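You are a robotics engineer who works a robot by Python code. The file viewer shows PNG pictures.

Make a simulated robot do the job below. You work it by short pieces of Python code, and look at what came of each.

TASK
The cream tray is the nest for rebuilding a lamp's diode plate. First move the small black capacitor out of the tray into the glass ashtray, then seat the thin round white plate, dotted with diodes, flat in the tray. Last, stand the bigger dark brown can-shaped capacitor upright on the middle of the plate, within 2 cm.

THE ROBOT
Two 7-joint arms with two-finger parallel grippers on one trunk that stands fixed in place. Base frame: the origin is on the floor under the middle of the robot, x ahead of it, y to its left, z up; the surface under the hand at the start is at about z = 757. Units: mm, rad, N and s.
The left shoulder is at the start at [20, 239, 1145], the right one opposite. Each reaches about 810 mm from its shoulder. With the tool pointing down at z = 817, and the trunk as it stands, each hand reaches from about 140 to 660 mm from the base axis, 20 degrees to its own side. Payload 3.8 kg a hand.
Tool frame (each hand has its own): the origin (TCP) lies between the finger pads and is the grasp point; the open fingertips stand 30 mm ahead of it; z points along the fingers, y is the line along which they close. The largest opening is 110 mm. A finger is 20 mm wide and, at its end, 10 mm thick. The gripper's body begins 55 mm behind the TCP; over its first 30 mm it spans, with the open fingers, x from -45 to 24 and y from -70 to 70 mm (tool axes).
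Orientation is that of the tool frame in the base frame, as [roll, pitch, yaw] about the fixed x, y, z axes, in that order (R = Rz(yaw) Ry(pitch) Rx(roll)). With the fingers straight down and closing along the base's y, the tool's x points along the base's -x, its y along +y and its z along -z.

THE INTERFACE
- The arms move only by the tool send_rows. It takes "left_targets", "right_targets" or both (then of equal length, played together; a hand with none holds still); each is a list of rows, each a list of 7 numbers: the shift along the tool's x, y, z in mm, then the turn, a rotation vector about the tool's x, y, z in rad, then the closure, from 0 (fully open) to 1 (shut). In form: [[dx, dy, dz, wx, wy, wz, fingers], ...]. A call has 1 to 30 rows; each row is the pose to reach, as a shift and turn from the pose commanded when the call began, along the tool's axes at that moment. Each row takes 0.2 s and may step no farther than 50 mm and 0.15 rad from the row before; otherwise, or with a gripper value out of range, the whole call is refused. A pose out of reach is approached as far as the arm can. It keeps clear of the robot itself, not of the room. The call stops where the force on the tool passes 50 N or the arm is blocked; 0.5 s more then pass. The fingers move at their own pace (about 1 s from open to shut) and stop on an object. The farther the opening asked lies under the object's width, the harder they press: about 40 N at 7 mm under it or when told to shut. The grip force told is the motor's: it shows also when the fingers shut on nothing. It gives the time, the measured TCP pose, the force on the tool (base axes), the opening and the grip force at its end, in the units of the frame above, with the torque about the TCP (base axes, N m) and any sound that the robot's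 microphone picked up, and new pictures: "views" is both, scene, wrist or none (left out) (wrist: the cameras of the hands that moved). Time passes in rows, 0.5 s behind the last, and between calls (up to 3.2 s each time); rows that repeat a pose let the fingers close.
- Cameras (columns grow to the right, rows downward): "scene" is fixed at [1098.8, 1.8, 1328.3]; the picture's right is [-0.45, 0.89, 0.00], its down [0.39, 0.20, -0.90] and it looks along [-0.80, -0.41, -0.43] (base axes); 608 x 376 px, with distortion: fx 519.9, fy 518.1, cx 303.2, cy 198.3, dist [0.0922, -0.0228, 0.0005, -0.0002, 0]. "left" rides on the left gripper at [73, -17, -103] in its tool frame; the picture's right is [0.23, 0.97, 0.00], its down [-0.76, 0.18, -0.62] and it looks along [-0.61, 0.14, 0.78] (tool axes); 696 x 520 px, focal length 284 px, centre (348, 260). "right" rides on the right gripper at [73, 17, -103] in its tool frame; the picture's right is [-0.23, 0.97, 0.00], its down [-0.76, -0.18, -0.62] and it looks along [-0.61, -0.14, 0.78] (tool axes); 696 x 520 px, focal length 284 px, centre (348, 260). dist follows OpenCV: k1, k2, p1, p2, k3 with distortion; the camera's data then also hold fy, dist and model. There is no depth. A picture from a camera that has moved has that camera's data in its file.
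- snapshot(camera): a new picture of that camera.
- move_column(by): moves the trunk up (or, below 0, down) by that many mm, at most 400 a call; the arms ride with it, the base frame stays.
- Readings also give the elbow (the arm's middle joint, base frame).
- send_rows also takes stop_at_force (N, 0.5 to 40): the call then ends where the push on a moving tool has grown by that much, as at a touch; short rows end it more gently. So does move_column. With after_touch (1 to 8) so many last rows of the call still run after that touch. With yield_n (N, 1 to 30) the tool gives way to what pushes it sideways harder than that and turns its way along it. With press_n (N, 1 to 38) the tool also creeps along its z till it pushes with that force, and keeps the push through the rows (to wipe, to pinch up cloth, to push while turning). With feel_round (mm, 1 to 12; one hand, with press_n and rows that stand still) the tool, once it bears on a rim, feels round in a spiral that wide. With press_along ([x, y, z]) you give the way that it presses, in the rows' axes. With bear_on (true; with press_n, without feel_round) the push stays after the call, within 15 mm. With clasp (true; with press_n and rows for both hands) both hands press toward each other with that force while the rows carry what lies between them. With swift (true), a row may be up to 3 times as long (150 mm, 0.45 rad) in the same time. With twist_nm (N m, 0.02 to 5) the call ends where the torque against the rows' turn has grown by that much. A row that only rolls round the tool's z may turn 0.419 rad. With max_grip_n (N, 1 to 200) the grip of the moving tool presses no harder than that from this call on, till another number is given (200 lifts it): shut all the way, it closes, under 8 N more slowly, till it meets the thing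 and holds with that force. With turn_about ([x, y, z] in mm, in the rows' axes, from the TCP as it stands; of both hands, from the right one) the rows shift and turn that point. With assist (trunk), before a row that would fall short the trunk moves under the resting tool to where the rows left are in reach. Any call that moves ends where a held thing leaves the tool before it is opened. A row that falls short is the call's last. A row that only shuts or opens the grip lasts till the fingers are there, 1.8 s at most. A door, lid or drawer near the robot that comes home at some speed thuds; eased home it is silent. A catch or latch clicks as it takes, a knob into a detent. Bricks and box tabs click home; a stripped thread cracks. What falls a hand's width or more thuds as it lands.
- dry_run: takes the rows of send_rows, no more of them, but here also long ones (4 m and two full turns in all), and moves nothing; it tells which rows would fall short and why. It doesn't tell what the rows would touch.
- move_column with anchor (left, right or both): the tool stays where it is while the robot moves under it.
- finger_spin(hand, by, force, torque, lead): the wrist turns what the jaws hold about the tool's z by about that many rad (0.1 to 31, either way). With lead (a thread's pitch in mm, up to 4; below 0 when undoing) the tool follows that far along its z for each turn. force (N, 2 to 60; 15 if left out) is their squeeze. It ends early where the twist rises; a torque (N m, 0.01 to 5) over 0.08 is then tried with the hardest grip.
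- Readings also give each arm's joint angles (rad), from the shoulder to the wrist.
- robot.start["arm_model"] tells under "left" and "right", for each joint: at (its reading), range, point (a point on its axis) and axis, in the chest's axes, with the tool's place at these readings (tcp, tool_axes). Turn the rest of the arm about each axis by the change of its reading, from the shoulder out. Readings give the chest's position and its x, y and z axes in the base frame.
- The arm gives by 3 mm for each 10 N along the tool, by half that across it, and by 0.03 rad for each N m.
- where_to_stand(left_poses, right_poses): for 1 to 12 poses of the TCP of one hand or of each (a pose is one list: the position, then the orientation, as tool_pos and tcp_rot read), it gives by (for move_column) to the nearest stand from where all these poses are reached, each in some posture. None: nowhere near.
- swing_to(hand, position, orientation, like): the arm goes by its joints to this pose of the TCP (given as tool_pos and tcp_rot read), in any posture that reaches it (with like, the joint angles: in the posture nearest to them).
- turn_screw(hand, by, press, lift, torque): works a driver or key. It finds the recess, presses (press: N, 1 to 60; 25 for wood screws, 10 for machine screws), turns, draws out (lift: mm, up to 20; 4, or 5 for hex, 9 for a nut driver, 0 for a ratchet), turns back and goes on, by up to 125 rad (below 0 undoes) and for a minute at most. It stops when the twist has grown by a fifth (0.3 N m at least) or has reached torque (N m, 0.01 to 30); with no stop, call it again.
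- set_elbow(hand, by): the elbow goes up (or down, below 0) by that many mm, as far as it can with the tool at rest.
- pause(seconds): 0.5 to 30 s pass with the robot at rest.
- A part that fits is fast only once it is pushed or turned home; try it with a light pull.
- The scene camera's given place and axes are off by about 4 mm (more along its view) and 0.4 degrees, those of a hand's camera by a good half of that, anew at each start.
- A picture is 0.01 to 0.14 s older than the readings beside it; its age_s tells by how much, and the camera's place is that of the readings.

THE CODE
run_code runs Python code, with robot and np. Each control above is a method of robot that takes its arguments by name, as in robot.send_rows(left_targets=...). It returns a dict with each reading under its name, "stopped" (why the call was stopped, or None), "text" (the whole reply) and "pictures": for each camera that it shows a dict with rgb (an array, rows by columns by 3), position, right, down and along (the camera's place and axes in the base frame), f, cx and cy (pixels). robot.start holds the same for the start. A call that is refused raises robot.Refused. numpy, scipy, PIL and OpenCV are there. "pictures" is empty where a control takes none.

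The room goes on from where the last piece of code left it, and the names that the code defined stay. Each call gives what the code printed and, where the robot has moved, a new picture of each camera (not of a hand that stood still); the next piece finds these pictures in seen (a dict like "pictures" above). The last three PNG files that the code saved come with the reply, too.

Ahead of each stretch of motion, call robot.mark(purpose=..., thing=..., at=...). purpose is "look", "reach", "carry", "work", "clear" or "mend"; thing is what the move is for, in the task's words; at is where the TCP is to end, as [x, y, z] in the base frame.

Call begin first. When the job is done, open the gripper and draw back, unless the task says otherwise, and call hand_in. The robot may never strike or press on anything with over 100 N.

Request:
begin()

```text
The code runs in /workdir/runs/start0.
t: 0.0
left_tool_pos: [420.5, -23.4, 1066.1]
left_tcp_rot: [3.14, -0.001, -3.141]
left_force: [-0.7, 0.1, -0.7]
left_moment: [0.01, -0.05, -0.02]
left_finger_gap: 110.0
left_gripper_force: 0.0
left_joint angles: [1.792, 0.159, -1.508, 1.513, -1.356, 1.679, -1.768]
left_elbow: [336.3, 260.1, 1215.1]
right_tool_pos: [396.8, -433.8, 1015.4]
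right_tcp_rot: [3.141, 0.0, 3.14]
right_force: [0.0, 0.0, 0.0]
right_moment: [-0.03, 0.04, 0.01]
right_finger_gap: 109.9
right_gripper_force: 0.1
right_joint angles: [0.967, 1.211, -0.621, 1.817, -1.688, 1.979, -2.66]
right_elbow: [139.8, -534.5, 1087.3]
trunk travel left (down, up): [-241.0, 329.0]
chest position: [0.2, -1.0, 1144.7]
chest axes: [[1.0, 0.0, 0.0], [0.0, 1.0, 0.0], [0.0, 0.0, 1.0]]
at 0 s; pictures: scene, right, left
```

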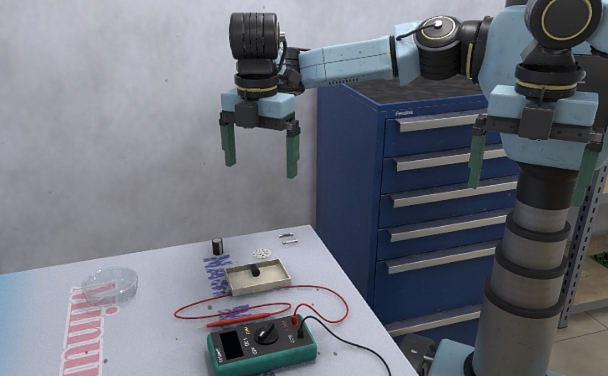

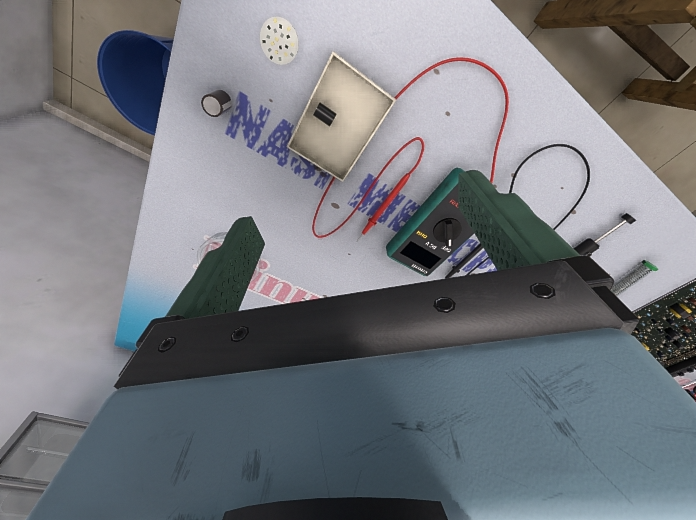

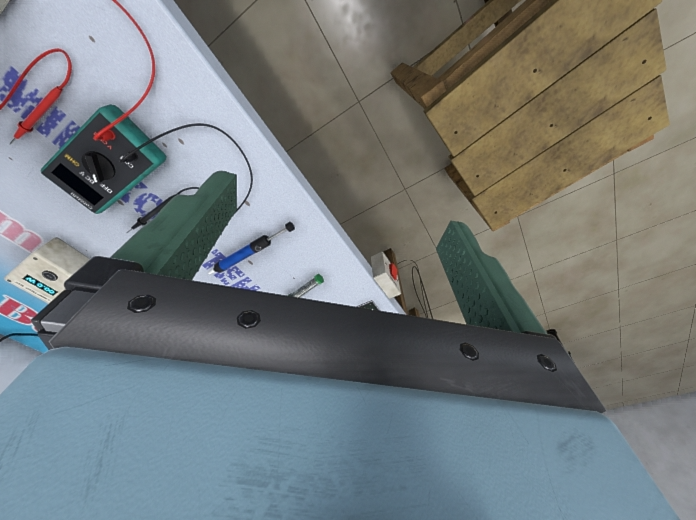

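```python
from PIL import Image
import cv2, os
print(robot.start.keys())
P=robot.start['pictures']
for k,v in P.items():
    print(k,{a:b for a,b in v.items() if a!='rgb'})
def crop(p,box,s,name):
    im=Image.fromarray(p['rgb'].astype(np.uint8)).crop(box)
    im=im.resize((im.width*s,im.height*s),Image.LANCZOS); im.save(name)
crop(P['scene'],(180,215,330,315),8,'a.png')
crop(P['right'],(185,0,415,200),5,'b.png')
crop(P['scene'],(60,245,170,325),9,'c.png')
print(robot.start['arm_model'])
```

```text
dict_keys(['stopped', 'text', 't', 'left_tool_pos', 'left_tcp_rot', 'left_force', 'left_moment', 'left_finger_gap', 'left_gripper_force', 'left_joint angles', 'left_elbow', 'right_tool_pos', 'right_tcp_rot', 'right_force', 'right_moment', 'right_finger_gap', 'right_gripper_force', 'right_joint angles', 'right_elbow', 'trunk travel left (down, up)', 'chest position', 'chest axes', 'pictures', 'arm_model'])
scene {'position': array([1098.8,    1.8, 1328.3]), 'right': array([-0.4502,  0.8929,  0.    ]), 'down': array([ 0.3869,  0.1951, -0.9013]), 'along': array([-0.8048, -0.4058, -0.4333]), 'f': 519.9, 'cx': 303.2, 'cy': 198.3, 'fy': 518.1, 'dist': array([ 0.0922, -0.0228,  0.0005, -0.0002,  0.    ]), 'model': 'radial', 'age_s': 0.027}
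right {'position': array([ 324.4, -417.2, 1119.6]), 'right': array([0.2268, 0.974 , 0.0014]), 'down': array([ 0.7611, -0.1781,  0.6236]), 'along': array([ 0.6076, -0.1403, -0.7817]), 'f': 284.5, 'cx': 348.0, 'cy': 260.0, 'age_s': 0.026}
left {'position': array([ 348.1,  -40.1, 1169.4]), 'right': array([-2.279e-01,  9.737e-01,  9.000e-04]), 'down': array([0.7615, 0.1777, 0.6233]), 'along': array([ 0.6067,  0.1428, -0.782 ]), 'f': 284.5, 'cx': 348.0, 'cy': 260.0, 'age_s': 0.025}
{'left': {'at': [1.79298, 0.15935, -1.50866, 1.51337, -1.35612, 1.67883, -1.76889], 'range': [[-1.15192, 2.96706], [-0.40143, 2.56563], [-2.56563, 2.56563], [0.03491, 2.51327], [-2.86234, 2.86234], [-2.00713, 2.00713], [-3.00197, 3.00197]], 'point': [[20.0, 169.8, 0.0], [20.0, 238.8, 0.0], [113.1, 254.1, 21.0], [334.7, 260.8, 72.9], [381.5, 174.3, 89.5], [421.1, -22.9, 111.3], [421.1, -22.9, 56.3]], 'axis': [[0.0, -1.0, 0.0], [-0.2203, 0.0, 0.9754], [-0.9631, -0.1586, -0.2175], [0.2295, -0.0613, -0.9714], [-0.1958, 0.9747, -0.1078], [0.9804, 0.1969, -0.0001], [0.0, 0.0, 1.0]], 'slides': [False, False, False, False, False, False, False], 'tcp': [421.1, -22.9, -78.7], 'tool_axes': [[-1.0, -0.0001, 0.0], [-0.0001, 1.0, 0.0], [0.0, 0.0, -1.0]]}, 'right': {'at': [0.96691, 1.21196, -0.62204, 1.81602, -1.68704, 1.97885, -2.65971], 'range': [[-1.15192, 2.96706], [-0.40143, 2.56563], [-2.56563, 2.56563], [0.03491, 2.51327], [-2.86234, 2.86234], [-2.00713, 2.00713], [-3.00197, 3.00197]], 'point': [[20.0, -169.8, 0.0], [20.0, -238.8, 0.0], [48.0, -329.4, -19.3], [140.1, -534.6, -53.7], [232.4, -519.5, -19.0], [397.0, -433.3, 61.3], [397.0, -433.3, 6.3]], 'axis': [[0.0, -1.0, 0.0], [-0.5679, 0.0, -0.8231], [0.2891, -0.9363, -0.1994], [-0.2954, -0.2854, 0.9118], [0.8131, 0.4259, 0.3968], [-0.4639, 0.8859, -0.0002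], [0.0001, -0.0002, -1.0]], 'slides': [False, False, False, False, False, False, False], 'tcp': [397.0, -433.3, -128.7], 'tool_axes': [[-1.0, -0.0005, -0.0001], [-0.0005, 1.0, -0.0002], [0.0001, -0.0002, -1.0]]}}
at 0 s; pictures: a.png, b.png, c.png
```

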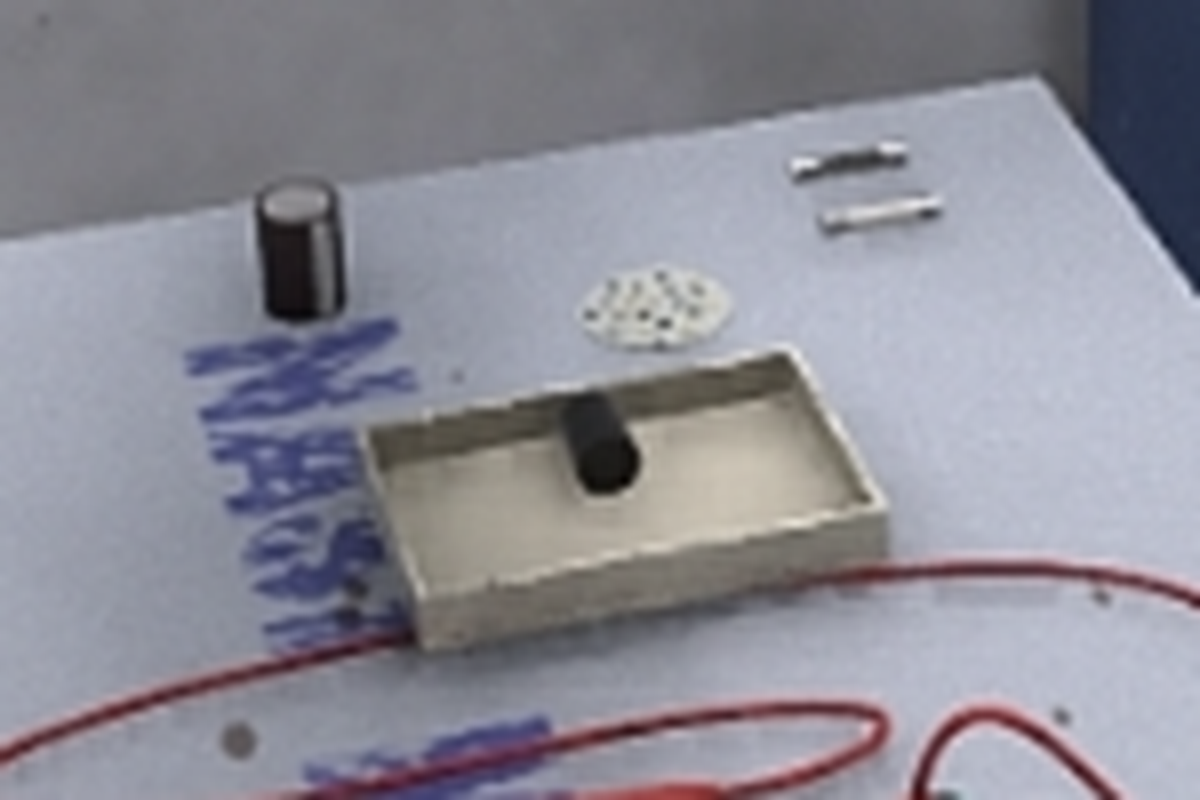

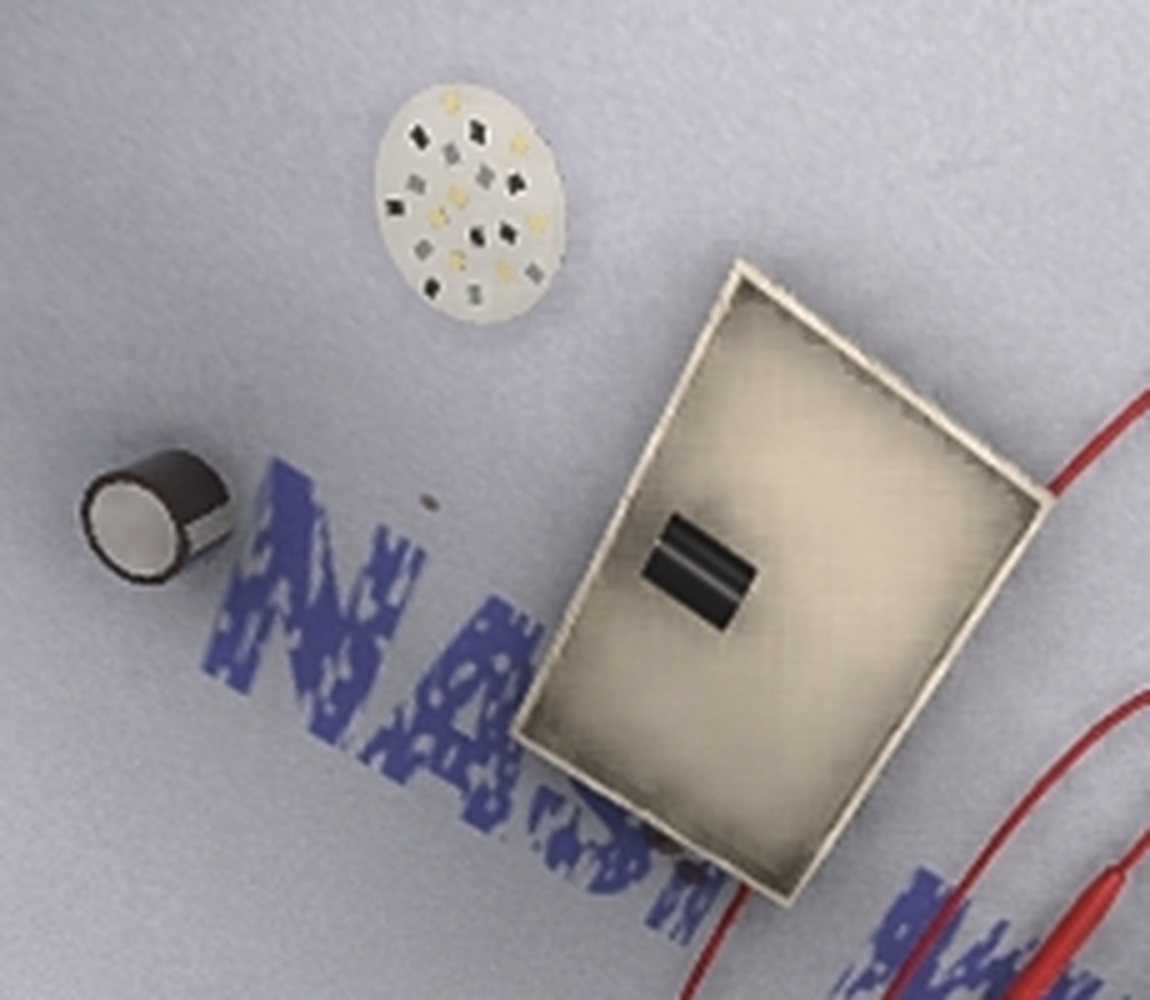

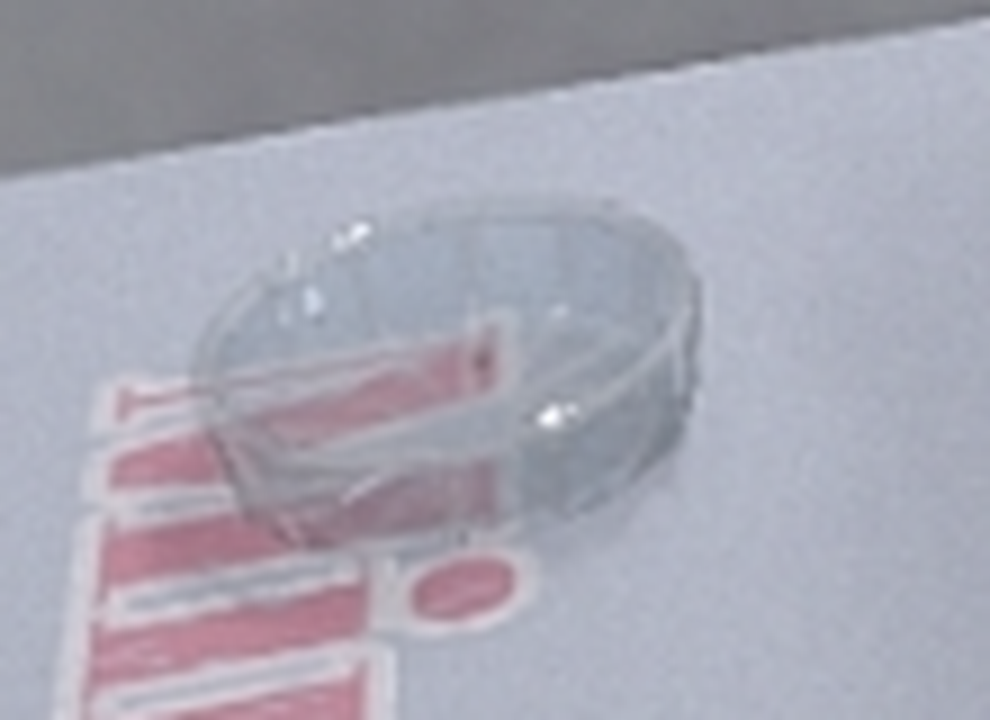

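```python
from scipy.spatial.transform import Rotation as Rot
from scipy.optimize import least_squares
np.set_printoptions(precision=2,suppress=True,linewidth=150)
def ray(p,uv):
    u,v=uv
    x=(u-p['cx'])/p['f']; y=(v-p['cy'])/p.get('fy',p['f'])
    if 'dist' in p and p['dist'] is not None:
        K=np.array([[p['f'],0,p['cx']],[0,p['fy'],p['cy']],[0,0,1]])
        x,y=cv2.undistortPoints(np.array([[[u,v]]],float),K,np.array(p['dist']))[0,0]
    d=x*p['right']+y*p['down']+p['along']
    return np.array(p['position'],float),d/np.linalg.norm(d)
def onz(p,uv,z):
    o,d=ray(p,uv); return o+d*(z-o[2])/d[2]
def proj(p,X):
    X=np.atleast_2d(X)-p['position']
    z=X@p['along']; x=X@p['right']/z; y=X@p['down']/z
    if 'dist' in p and p['dist'] is not None:
        k1,k2,p1,p2,k3=p['dist']; r2=x*x+y*y; g=1+k1*r2+k2*r2**2+k3*r2**3
        x,y=x*g+2*p1*x*y+p2*(r2+2*x*x), y*g+p1*(r2+2*y*y)+2*p2*x*y
    return np.stack([p['cx']+p['f']*x,p['cy']+p.get('fy',p['f'])*y],1)
def tri(*obs):
    A=np.zeros((3,3));b=np.zeros(3);R=[]
    for p,uv in obs:
        o,d=ray(p,uv);M=np.eye(3)-np.outer(d,d);A+=M;b+=M@o;R.append((o,M))
    X=np.linalg.solve(A,b)
    return X,[round(float(np.linalg.norm(M@(X-o))),1) for o,M in R]
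S0,R0=P['scene'],P['right']
a=lambda x,y:(180+x/8,215+y/8)
b=lambda x,y:(185+x/5,y/5)
c=lambda x,y:(60+x/9,245+y/9)
for n,pa,pb in [('tray1',a(788,347),b(740,262)),('tray2',a(886,505),b(1052,498)),('tray3',a(418,600),b(788,905)),('tray4',a(362,428),b(515,737)),('cantop',a(298,202),b(135,527)),('plate',a(655,307),b(471,203)),('smallcap',a(601,441),b(699,572)),('spot',a(458,377),b(429,502)),('d',a(592,315),b(432,288))]:
    print(n,*tri((S0,pa),(R0,pb)),onz(R0,pb,757),onz(S0,pa,757))
for q in [(375,180),(566,220),(460,83),(483,324)]: print('plate',onz(R0,b(*q),758))
for q in [(675,512),(757,570),(724,632),(641,575)]: print('small',onz(R0,b(*q),767))
for q in [(82,515),(190,540),(128,470),(145,584)]: print('can',onz(R0,b(*q),787))
for q in [(195,380),(700,290),(500,198),(400,480)]: print('ash',onz(S0,c(*q),785))
def ortho(p,x0,x1,y0,y1,z,s=4,name=None):
    # up = +x, left=+y
    xs=x1-(np.arange(int((x1-x0)*s))+.5)/s; ys=y1-(np.arange(int((y1-y0)*s))+.5)/s
    X,Y=np.meshgrid(xs,ys,indexing='ij')
    uv=proj(p,np.stack([X.ravel(),Y.ravel(),np.full(X.size,z)],1))-.5
    im=cv2.remap(p['rgb'].astype(np.uint8),uv[:,0].reshape(X.shape).astype(np.float32),uv[:,1].reshape(X.shape).astype(np.float32),cv2.INTER_CUBIC)
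    if name: Image.fromarray(im).save(name)
    return im
ortho(S0,180,720,-750,-200,757,1.8,'a.png');ortho(R0,180,720,-750,-200,757,1.8,'b.png')
crop(R0,(170,200,290,320),8,'c.png')
```

```text
tray1 [ 336.35 -435.76  773.76] [1.5, 1.5] [ 336.21 -435.29  757.  ] [ 313.89 -450.41  757.  ]
tray2 [ 390.1  -380.69  776.84] [0.6, 0.6] [ 393.61 -378.03  757.  ] [ 364.89 -394.98  757.  ]
tray3 [ 466.71 -457.82  774.41] [1.2, 1.2] [ 473.24 -458.72  757.  ] [ 446.96 -473.64  757.  ]
tray4 [ 412.11 -510.98  772.27] [0.9, 0.9] [ 415.52 -514.2   757.  ] [ 393.23 -526.15  757.  ]
cantop [ 350.62 -570.54  786.65] [2.1, 2.1] [ 352.08 -581.85  757.  ] [ 309.19 -604.68  757.  ]
plate [ 315.41 -486.8   759.43] [1.7, 1.7] [ 314.58 -485.67  757.  ] [ 312.46 -490.66  757.  ]
smallcap [ 388.21 -458.85  769.92] [0.9, 0.9] [ 390.14 -459.55  757.  ] [ 371.95 -470.44  757.  ]
spot [ 363.18 -516.19  756.97] [1.5, 1.5] [ 362.55 -514.8   757.  ] [ 363.28 -517.8   757.  ]
d [ 326.46 -499.45  759.63] [1.3, 1.3] [ 325.9 -498.8  757. ] [ 323.1  -503.19  757.  ]
plate [ 306.85 -502.79  758.  ]
plate [ 321.53 -467.77  758.  ]
plate [ 296.87 -480.69  758.  ]
plate [ 334.1  -490.55  758.  ]
small [ 375.59 -460.21  767.  ]
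small [ 390.89 -445.56  767.  ]
small [ 401.73 -456.24  767.  ]
small [ 385.95 -471.28  767.  ]
can [ 345.28 -577.78  787.  ]
can [ 354.61 -558.26  787.  ]
can [ 340.06 -564.25  787.  ]
can [ 360.11 -571.76  787.  ]
ash [ 586.99 -691.4   785.  ]
ash [ 521.26 -625.85  785.  ]
ash [ 513.51 -686.55  785.  ]
ash [ 593.77 -631.54  785.  ]
at 0 s; pictures: a.png, b.png, c.png
```

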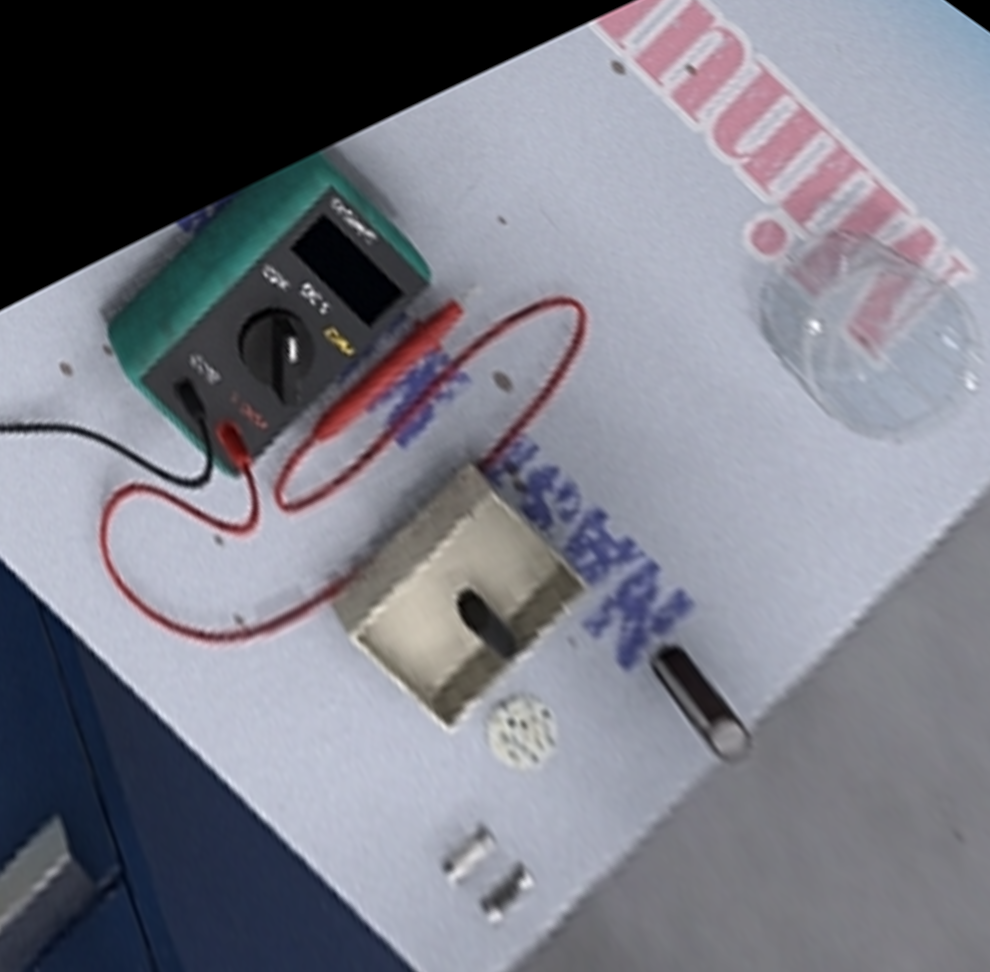

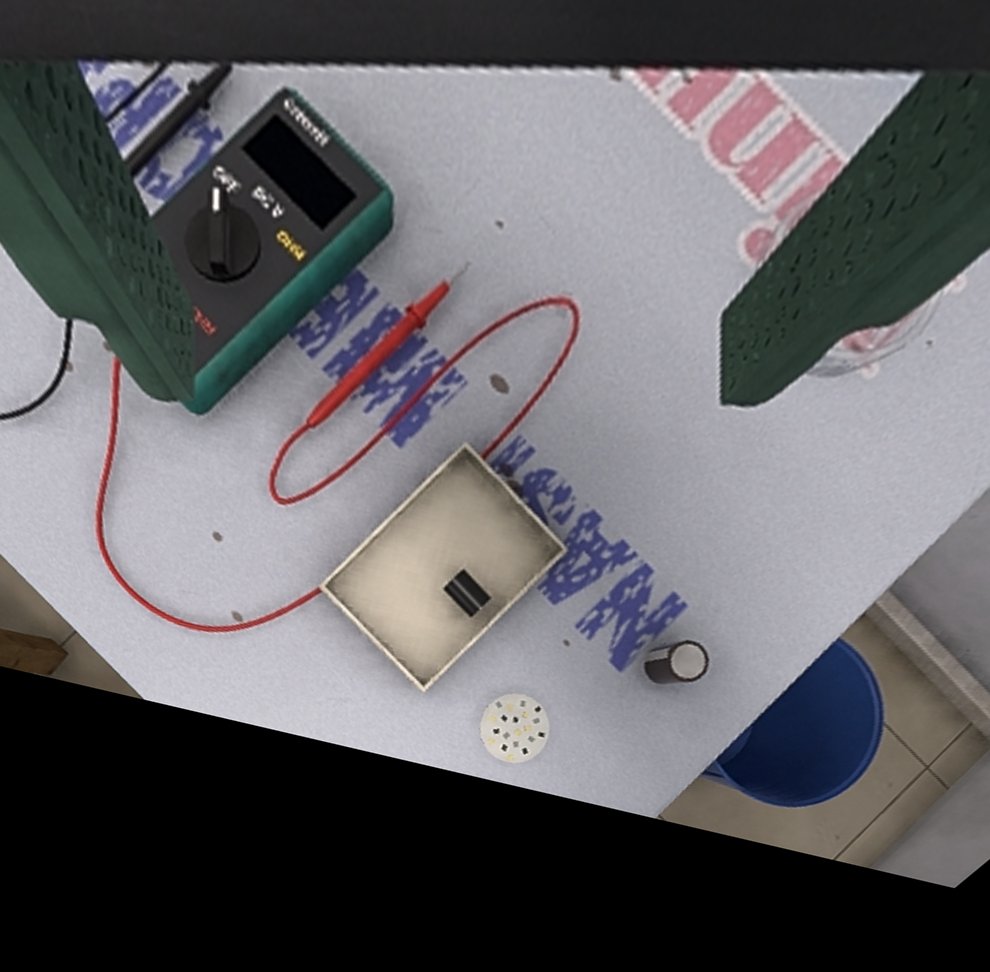

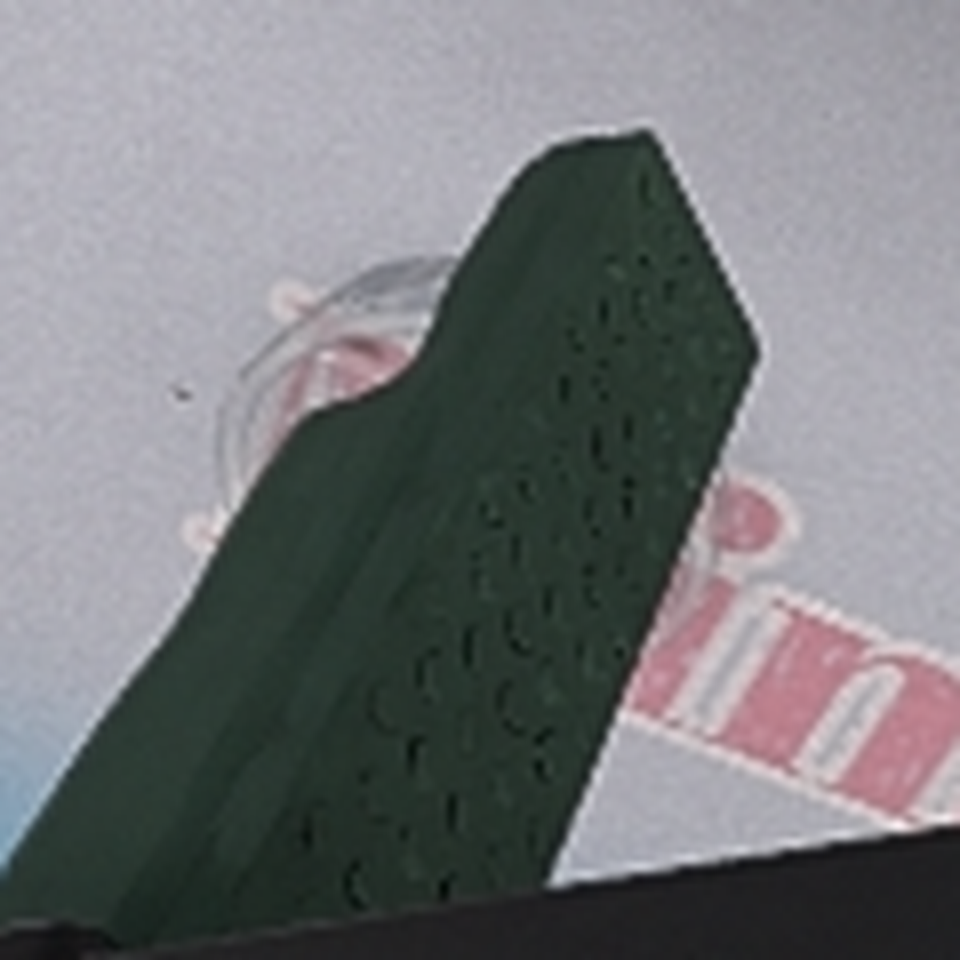

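```python
def Rm(rpy): return Rot.from_euler('xyz',rpy).as_matrix()
def rpy(R): return Rot.from_matrix(R).as_euler('xyz')
RD=np.diag([-1.,1,-1])
def Rt(yaw,tilt=0,az=None):
    # yaw deg from start; tilt: tool z leans towards azimuth az
    R=Rot.from_euler('z',yaw,degrees=True).as_matrix()@RD
    if az is None: az=yaw
    ax=np.array([np.sin(np.radians(az)),-np.cos(np.radians(az)),0])
    return Rot.from_rotvec(ax*np.radians(tilt)).as_matrix()@R
st=robot.start
p0=np.array(st['right_tool_pos']);Rr0=Rm(st['right_tcp_rot'])
def intool(p,uv,pos,R,axis,val):
    o,d=ray(p,uv);o=R.T@(o-pos);d=R.T@d
    return o+d*(val-o[axis])/d[axis]
for q in [(650,130),(760,352),(545,890)]: print(intool(R0,(170+q[0]/8,200+q[1]/8),p0,Rr0,1,-55))
for q in [(650,130),(570,143),(520,175),(450,280),(410,375),(310,415)]: print(intool(R0,(170+q[0]/8,200+q[1]/8),p0,Rr0,0,9))
def row(pc,Rc,p,R,g): return [*map(float,Rc.T@(np.array(p)-pc)),*map(float,Rot.from_matrix(Rc.T@R).as_rotvec()),float(g)]
print(Rt(-38,20))
for yaw in (44,35,25):
    r=robot.dry_run(right_targets=[row(p0,Rr0,[388,-458,880],Rt(yaw),.6),row(p0,Rr0,[388,-458,792],Rt(yaw),.6)])
    print(yaw,r['text'])
for t in (0,10,15,20,25,30):
    r=robot.dry_run(right_targets=[row(p0,Rr0,[388,-458,850],Rt(20),.6),row(p0,Rr0,[540,-645,840],Rt(-38,t),.6),row(p0,Rr0,[540,-645,795],Rt(-38,t),.6)])
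    print(t,r['text'])
```

```text
[  5.69 -55.    37.26]
[-13.83 -55.    36.95]
[-13.5  -55.   -16.75]
[  9.   -51.45  30.25]
[  9.   -57.49  30.87]
[  9.   -60.11  27.67]
[  9.   -60.68  15.2 ]
[  9.   -59.42   4.68]
[  9.   -64.99   2.42]
[[-0.74  0.62  0.27]
 [ 0.58  0.79 -0.21]
 [-0.34  0.   -0.94]]
44 right hand would fall short: row 1, 2 (row 1: joint 7 at its end (1 is at the shoulder); short by 81.0 mm and 0.454 rad; another posture of the arm reaches the last pose; with assist the robot looks for a place from which the rows are in reach)
35 right hand would fall short: row 1, 2 (row 1: joint 7 at its end (1 is at the shoulder); short by 67.0 mm and 0.297 rad; another posture of the arm reaches the last pose; with assist the robot looks for a place from which the rows are in reach)
25 right hand would fall short: row 1, 2 (row 1: joint 7 at its end (1 is at the shoulder); short by 44.0 mm and 0.14 rad; another posture of the arm reaches the last pose; with assist the robot looks for a place from which the rows are in reach)
0 right hand would fall short: row 1, 2, 3 (row 1: joint 7 at its end (1 is at the shoulder); short by 11.0 mm and 0.035 rad; no clear posture reaches the last pose from here; with assist the robot looks for a place from which the rows are in reach)
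10 right hand would fall short: row 1, 2, 3 (row 1: joint 7 at its end (1 is at the shoulder); short by 11.0 mm and 0.035 rad; no clear posture reaches the last pose from here; it does with the tool turned by [-0.314, -0.419, 0.0] rad about the base axes; with assist the robot looks for a place from which the rows are in reach)
15 right hand would fall short: row 1, 3 (row 1: joint 7 at its end (1 is at the shoulder); short by 11.0 mm and 0.035 rad; the last pose is in reach with the trunk moved by -50.0 mm; with assist the robot looks for a place from which the rows are in reach)
20 right hand would fall short: row 1 (row 1: joint 7 at its end (1 is at the shoulder); short by 11.0 mm and 0.035 rad; another posture of the arm reaches the last pose; with assist the robot looks for a place from which the rows are in reach)
25 right hand would fall short: row 1 (row 1: joint 7 at its end (1 is at the shoulder); short by 11.0 mm and 0.035 rad; another posture of the arm reaches the last pose; with assist the robot looks for a place from which the rows are in reach)
30 right hand would fall short: row 1 (row 1: joint 7 at its end (1 is at the shoulder); short by 11.0 mm and 0.035 rad; another posture of the arm reaches the last pose; with assist the robot looks for a place from which the rows are in reach)
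at 0 s; pictures: scene
```

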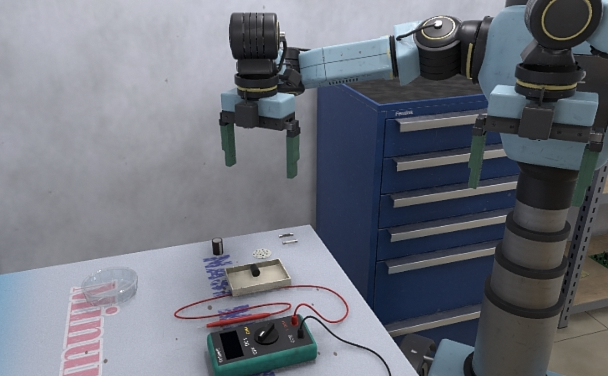

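```python
AM=st['arm_model']['right']
def fk(q,chest=np.array([0.2,-1,1144.7])):
    R=np.eye(3);t=np.zeros(3);pts=[]
    for i in range(7):
        p=np.array(AM['point'][i]);ax=np.array(AM['axis'][i]);pts.append(R@p+t+chest)
        Ri=Rot.from_rotvec(ax*(q[i]-AM['at'][i])).as_matrix()
        t=t+R@(p-Ri@p);R=R@Ri
    return R@np.array(AM['tcp'])+t+chest,R@np.array(AM['tool_axes']).T,np.array(pts)
q=np.array(AM['at'])
for e in (0.035,0.2,0.4,0.6,0.8,1.0):
    q[3]=e;pts=fk(q)[2];print(e,np.linalg.norm(pts[5]-pts[1]))
for yaw in (-128,-38):
  for t in (0,5,10,15,20,25):
    R=Rt(yaw,t,-38);p=np.array([550,-652,768])-R[:,2]*25
    w=p-190*R[:,2]
    r=robot.where_to_stand(right_poses=[[*p,*rpy(R)]])
    print(yaw,t,np.linalg.norm(w-[20,-240,1145]),r['text'])
for t in (0,10,20,25):
    R=Rt(-136,t);p=np.array([388,-458,767])-R[:,2]*25
    print(t,robot.dry_run(right_targets=[row(p0,Rr0,p+[0,0,80],R,.6),row(p0,Rr0,p,R,.6)])['text'])
# ashtray overlay
def circ(cn,r,z,n=60):
    t=np.linspace(0,2*np.pi,n);return np.stack([cn[0]+r*np.cos(t),cn[1]+r*np.sin(t),np.full(n,z)],1)
def over(p,box,s,curves,name):
    im=Image.fromarray(p['rgb'].astype(np.uint8)).crop(box)
    im=np.array(im.resize((im.width*s,im.height*s),Image.LANCZOS))
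    for C in curves:
        for u in (proj(p,C)-box[:2])*s: cv2.circle(im,(int(u[0]),int(u[1])),2,(0,255,0),-1)
    Image.fromarray(im).save(name)
cs=[circ((556,-657),46,782),circ((556,-657),44,757)]
over(S0,(60,245,170,325),9,cs,'a.png');over(R0,(170,200,290,320),8,cs,'b.png')
```

```text
0.035 620.9923585007107
0.2 622.8690435255309
0.4 619.47268571882
0.6 609.8960759303858
0.8 594.2353861309387
1.0 572.6479553130954
-128 0 690.5707784144939 by: None
-128 5 672.5672117967157 by: None
-128 10 655.1532936735631 by: None
-128 15 638.5150858466338 by: None
-128 20 622.8462871437459 by: None
-128 25 608.3454626961235 by: -200.0
-38 0 690.5707784144939 by: None
-38 5 672.5672117967157 by: None
-38 10 655.1532936735631 by: None
-38 15 638.5150858466338 by: None
-38 20 622.8462871437459 by: None
-38 25 608.3454626961235 by: -200.0
0 every row is in reach
10 every row is in reach
20 every row is in reach
25 every row is in reach
at 0 s; pictures: scene, a.png, b.png
```

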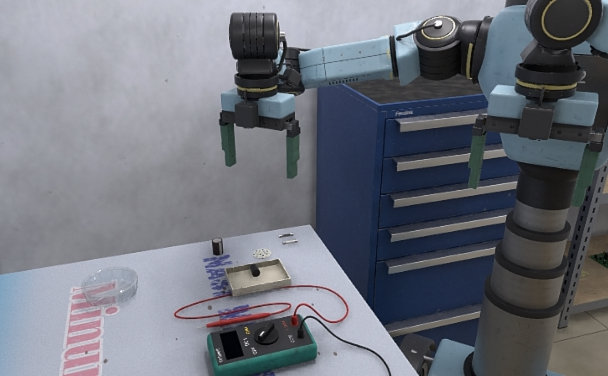

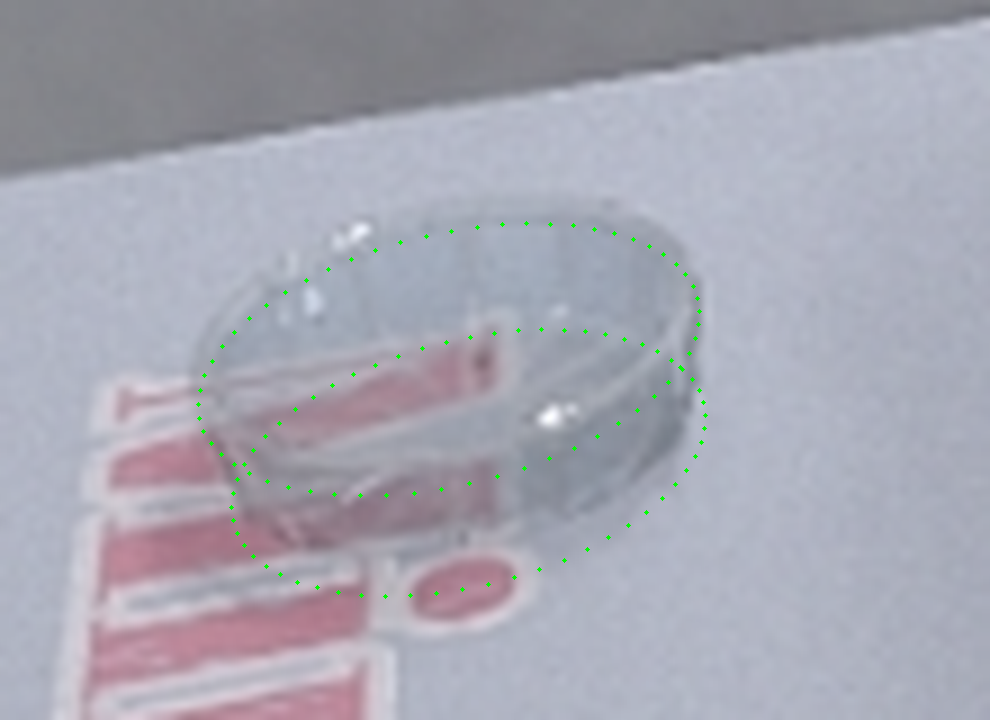

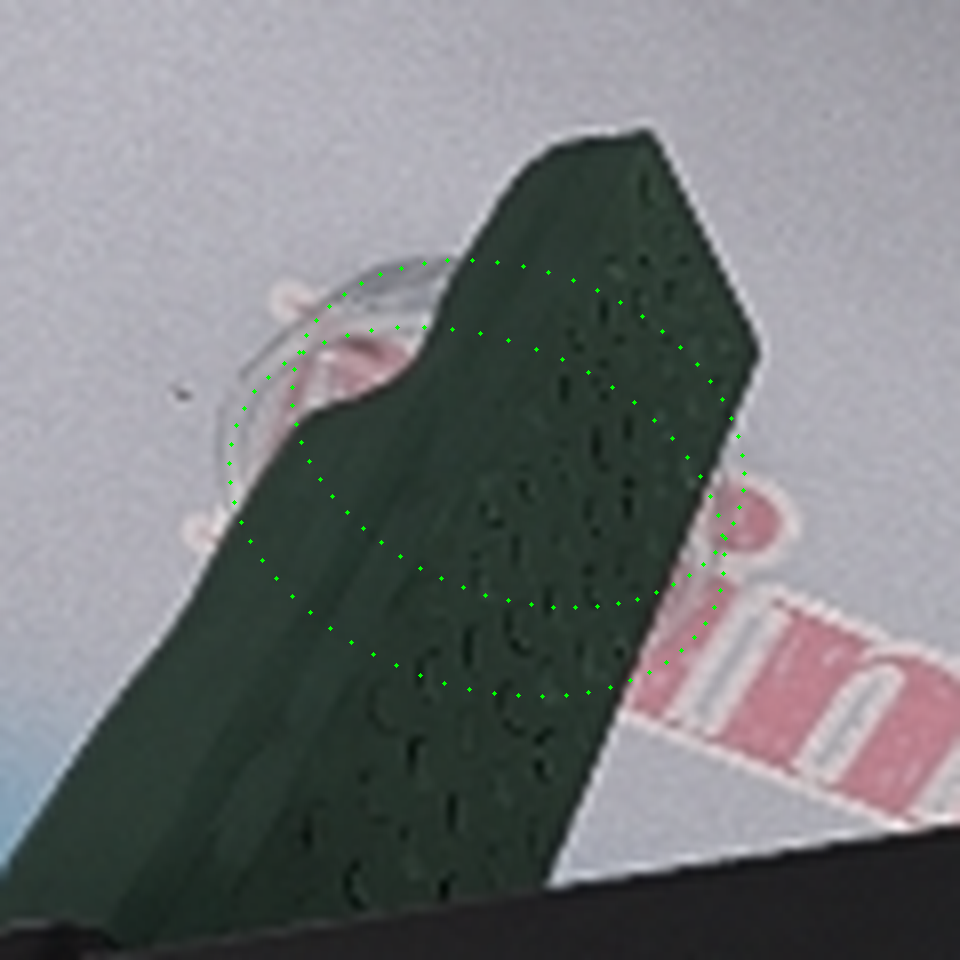

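```python
from scipy.spatial.transform import Slerp
from scipy.ndimage import gaussian_filter1d
last=st; G=0.0; LOG=[(R0,p0,Rr0)]
def pose(): return np.array(last['right_tool_pos'],float),Rm(last['right_tcp_rot'])
gap=lambda mm:1-mm/110
def plan(wps,v=40,w=0.135,blend=0.6,ramp=2.5,g_end=1.0):
    pc,Rc=pose()
    Ps=[pc]+[np.array(x[0],float) for x in wps];Rs=[Rc]+[x[1] for x in wps];Gs=[G]+[x[2] for x in wps]
    T=[0]
    for i in range(len(wps)):
        T.append(T[-1]+max(np.linalg.norm(Ps[i+1]-Ps[i])/v,Rot.from_matrix(Rs[i].T@Rs[i+1]).magnitude()/w,1e-3))
    s=np.linspace(0,T[-1],1001)
    Pp=np.stack([np.interp(s,T,np.array(Ps)[:,k]) for k in range(3)],1)
    rv=Slerp(T,Rot.from_matrix([Rc.T@R for R in Rs]))(s).as_rotvec()
    D=np.c_[(Pp-pc)@Rc,rv]
    if len(wps)>1:
        E=np.r_[2*D[0]-D[:0:-1],D,2*D[-1]-D[-2::-1]]
        D=gaussian_filter1d(E,min(blend/(s[1]-s[0]),200),axis=0)[1000:2001]
    D=np.c_[D,np.interp(s,T,Gs)]
    for n in range(1,200):
        k=np.arange(n)+.5;sp=np.minimum(1,np.minimum(k,n-k)/ramp+0.1)
        if sp.sum()>=T[-1]:break
    ss=np.cumsum(sp)/sp.sum()*T[-1]
    return [[float(np.interp(x,s,D[:,k])) for k in range(7)] for x in ss]
def send(rows,**kw):
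    global last,G
    last=robot.send_rows(right_targets=rows,**kw);G=rows[-1][6]
    print(len(rows),'rows;',' | '.join(l for l in last['text'].split('\n') if not l.startswith('left') and not l.startswith('chest axes')))
    return last
def keep():
    LOG.append((seen['right'],*pose()));return seen['right']
Rg=Rt(-136,15);capc=np.array([388.5,-458.3,767.])
pre=capc-Rg[:,2]*(25+50)
rows=plan([(pre-Rg[:,2]*25,Rg,gap(38)),(pre,Rg,gap(38))])
d=robot.dry_run(right_targets=rows)['text'];print(len(rows),d)
if 'every row' in d:
    robot.mark(purpose='reach',thing='small black capacitor',at=[float(x) for x in capc-Rg[:,2]*25])
    send(rows)
```

```text
21 every row is in reach
21 rows; t: 4.7 | right_tool_pos: [402.7, -444.4, 839.7] | right_tcp_rot: [-3.139, 0.261, 0.774] | right_force: [0.2, 0.3, 0.0] | right_moment: [0.0, -0.04, 0.03] | right_finger_gap: 39.1 | right_gripper_force: 0.1 | right_joint angles: [0.822, 1.084, -0.927, 1.635, -1.983, 1.798, -0.337] | right_elbow: [159.3, -512.4, 1038.6] | right joints allow a turn about the tool's z of: [3.316, -2.618] | trunk travel left (down, up): [-241.0, 329.0] | chest position: [-0.0, -1.0, 1144.5]
at 5 s; pictures: scene, right
```

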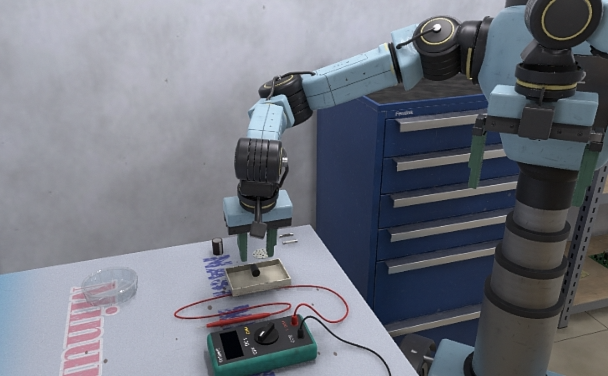

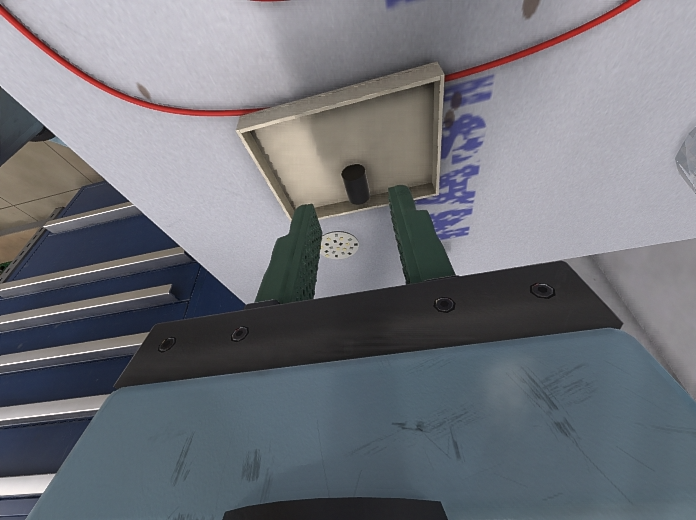

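```python
R1=keep();S1=seen['scene']
crop(R1,(225,50,465,270),5,'a.png');crop(S1,(180,200,330,310),8,'b.png')
ortho(R1,260,560,-620,-300,757,3,'c.png')
```

```text
at 5 s; pictures: a.png, b.png, c.png
```

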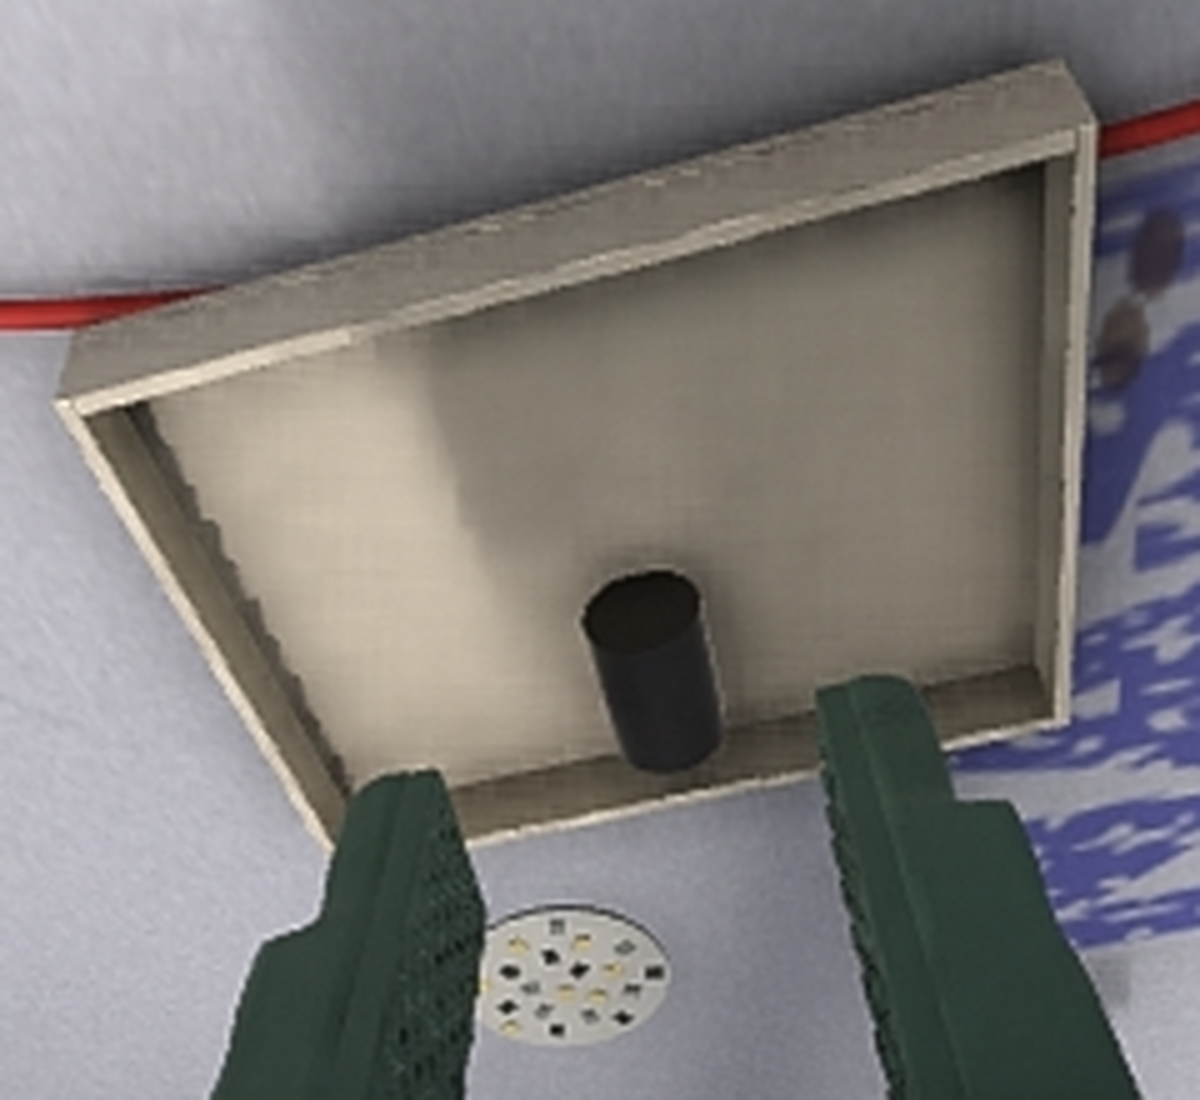

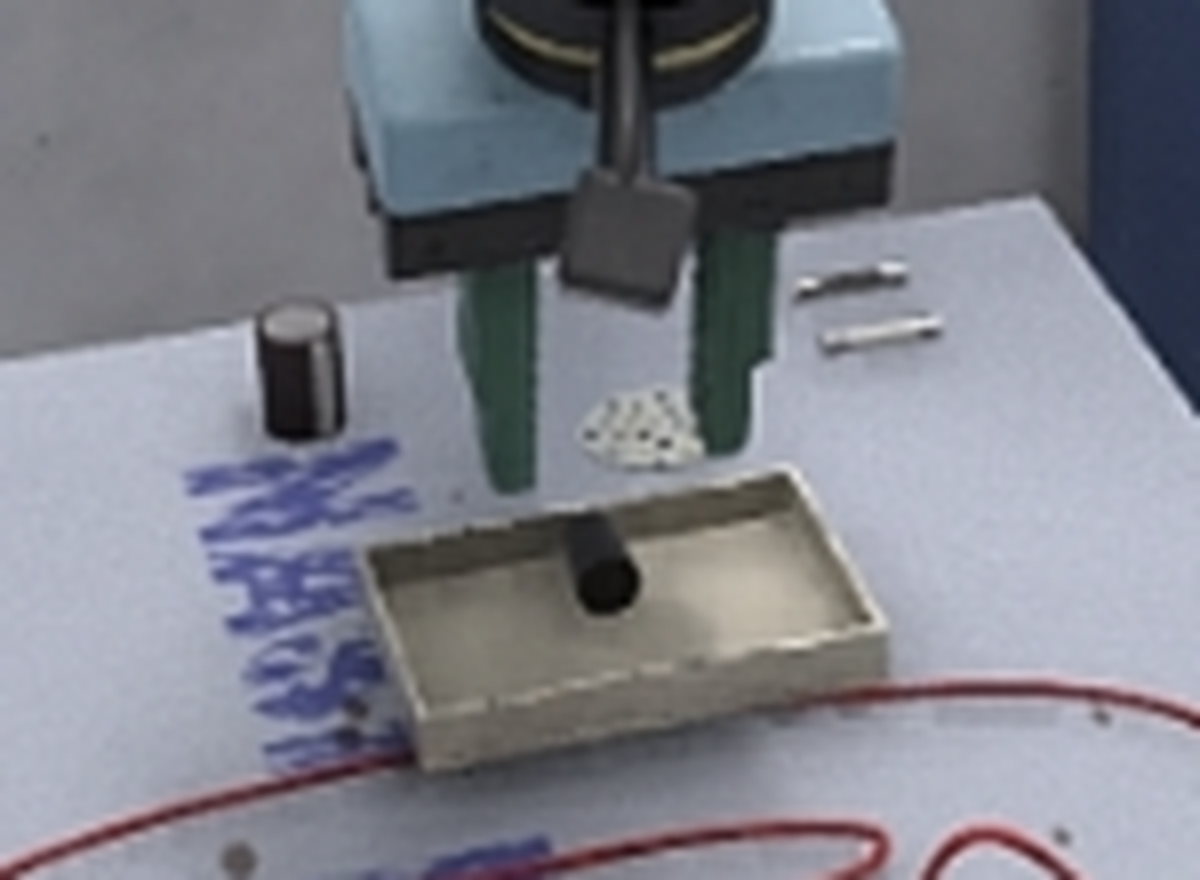

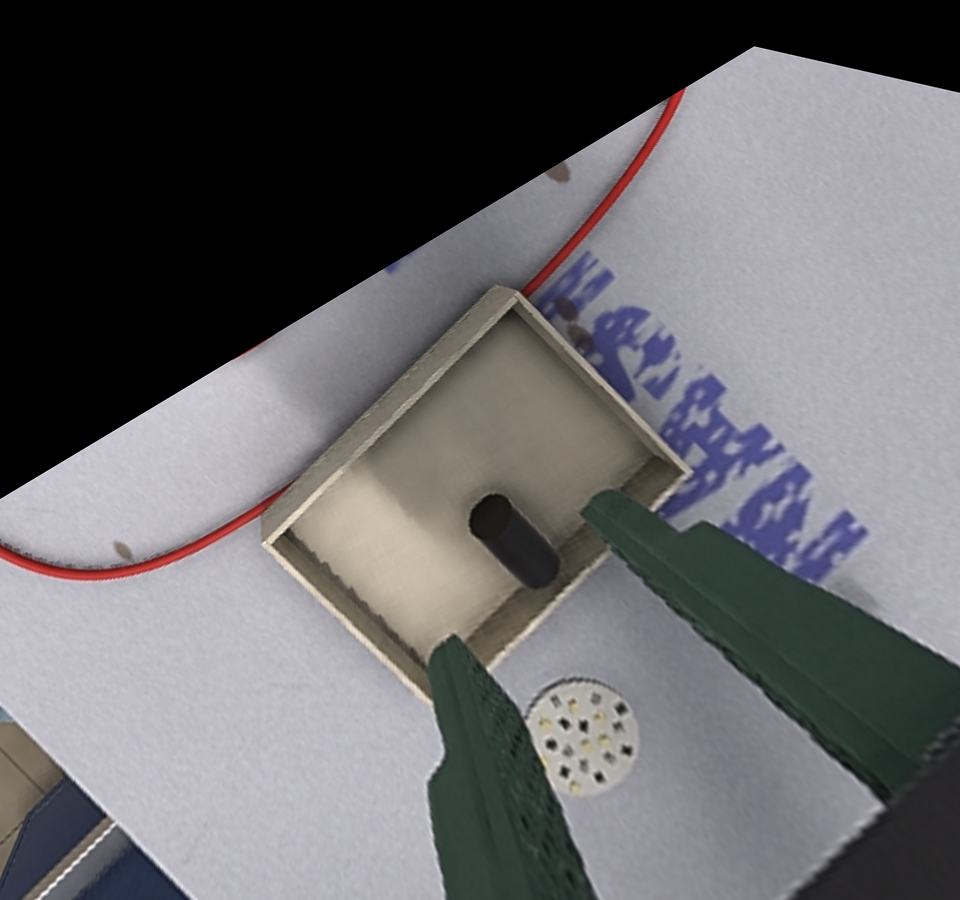

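```python
e=lambda x,y:(225+x/5,50+y/5)
M=[('tray2',b(1054,497),e(54,402)),('tray3',b(788,908),e(1098,122)),('tray4',b(513,738),e(1069,724)),('capend',b(740.5,601),e(642,612)),('d1',b(432,288),e(654,972)),('d2',b(395,207),e(624,1017)),('d3',b(419,137),e(557,1029)),('d4',b(478,132),e(508,1006)),('d5',b(516,183),e(510,971)),('d6',b(508,233),e(550,956)),('d7',b(477,236),e(579,970))]
for n,u0,u1 in M: print(n,*tri((R0,u0),(R1,u1)))
print('bottom',onz(R1,e(1060,60),757),onz(R1,e(76,330),757))
for z in (757,759,761): print('floor corner',onz(R1,e(1033,665),z))
p1,Rr1=pose()
for q,y in [((438,770),-19.5),((485,915),-19.5),((817,690),19.5)]: print(intool(R1,e(*q),p1,Rr1,1,y),intool(R1,e(*q),p1,Rr1,2,30))
print(intool(R0,(170+650/8,200+130/8),p0,Rr0,2,30),intool(R0,(170+760/8,200+352/8),p0,Rr0,2,30))
print(onz(R1,e(583,622),767),onz(R1,e(701,601),767))
crop(R0,(430,150,550,270),8,'a.png')
```

```text
tray2 [ 390.23 -383.52  776.29] [3.8, 3.8]
tray3 [ 465.05 -457.77  782.57] [2.2, 2.2]
tray4 [ 411.92 -511.04  777.75] [2.2, 2.2]
capend [ 396.35 -453.1   773.3 ] [3.1, 3.1]
d1 [ 327.24 -500.66  761.27] [3.1, 3.1]
d2 [ 313.2  -503.03  760.63] [3.2, 3.2]
d3 [ 304.02 -494.16  760.25] [3.2, 3.2]
d4 [ 305.9  -482.75  760.33] [3.3, 3.3]
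d5 [ 314.99 -478.27  760.61] [3.3, 3.3]
d6 [ 322.13 -482.43  760.96] [3.2, 3.2]
d7 [ 321.23 -488.72  760.97] [3.2, 3.2]
bottom [ 465.04 -465.1   757.  ] [ 388.34 -387.05  757.  ]
floor corner [ 408.05 -518.24  757.  ]
floor corner [ 408.96 -516.67  759.  ]
floor corner [ 409.88 -515.11  761.  ]
[  3.51 -19.5   39.88] [  8.2  -17.02  30.  ]
[-15.46 -19.5   38.54] [-10.24 -17.34  30.  ]
[ 42.91  19.5  -43.42] [ 8.01 22.82 30.  ]
[  9.12 -51.33  30.  ] [ -9.59 -51.48  30.  ]
[ 388.62 -453.12  767.  ] [ 398.8  -464.76  767.  ]
at 5 s; pictures: a.png
```

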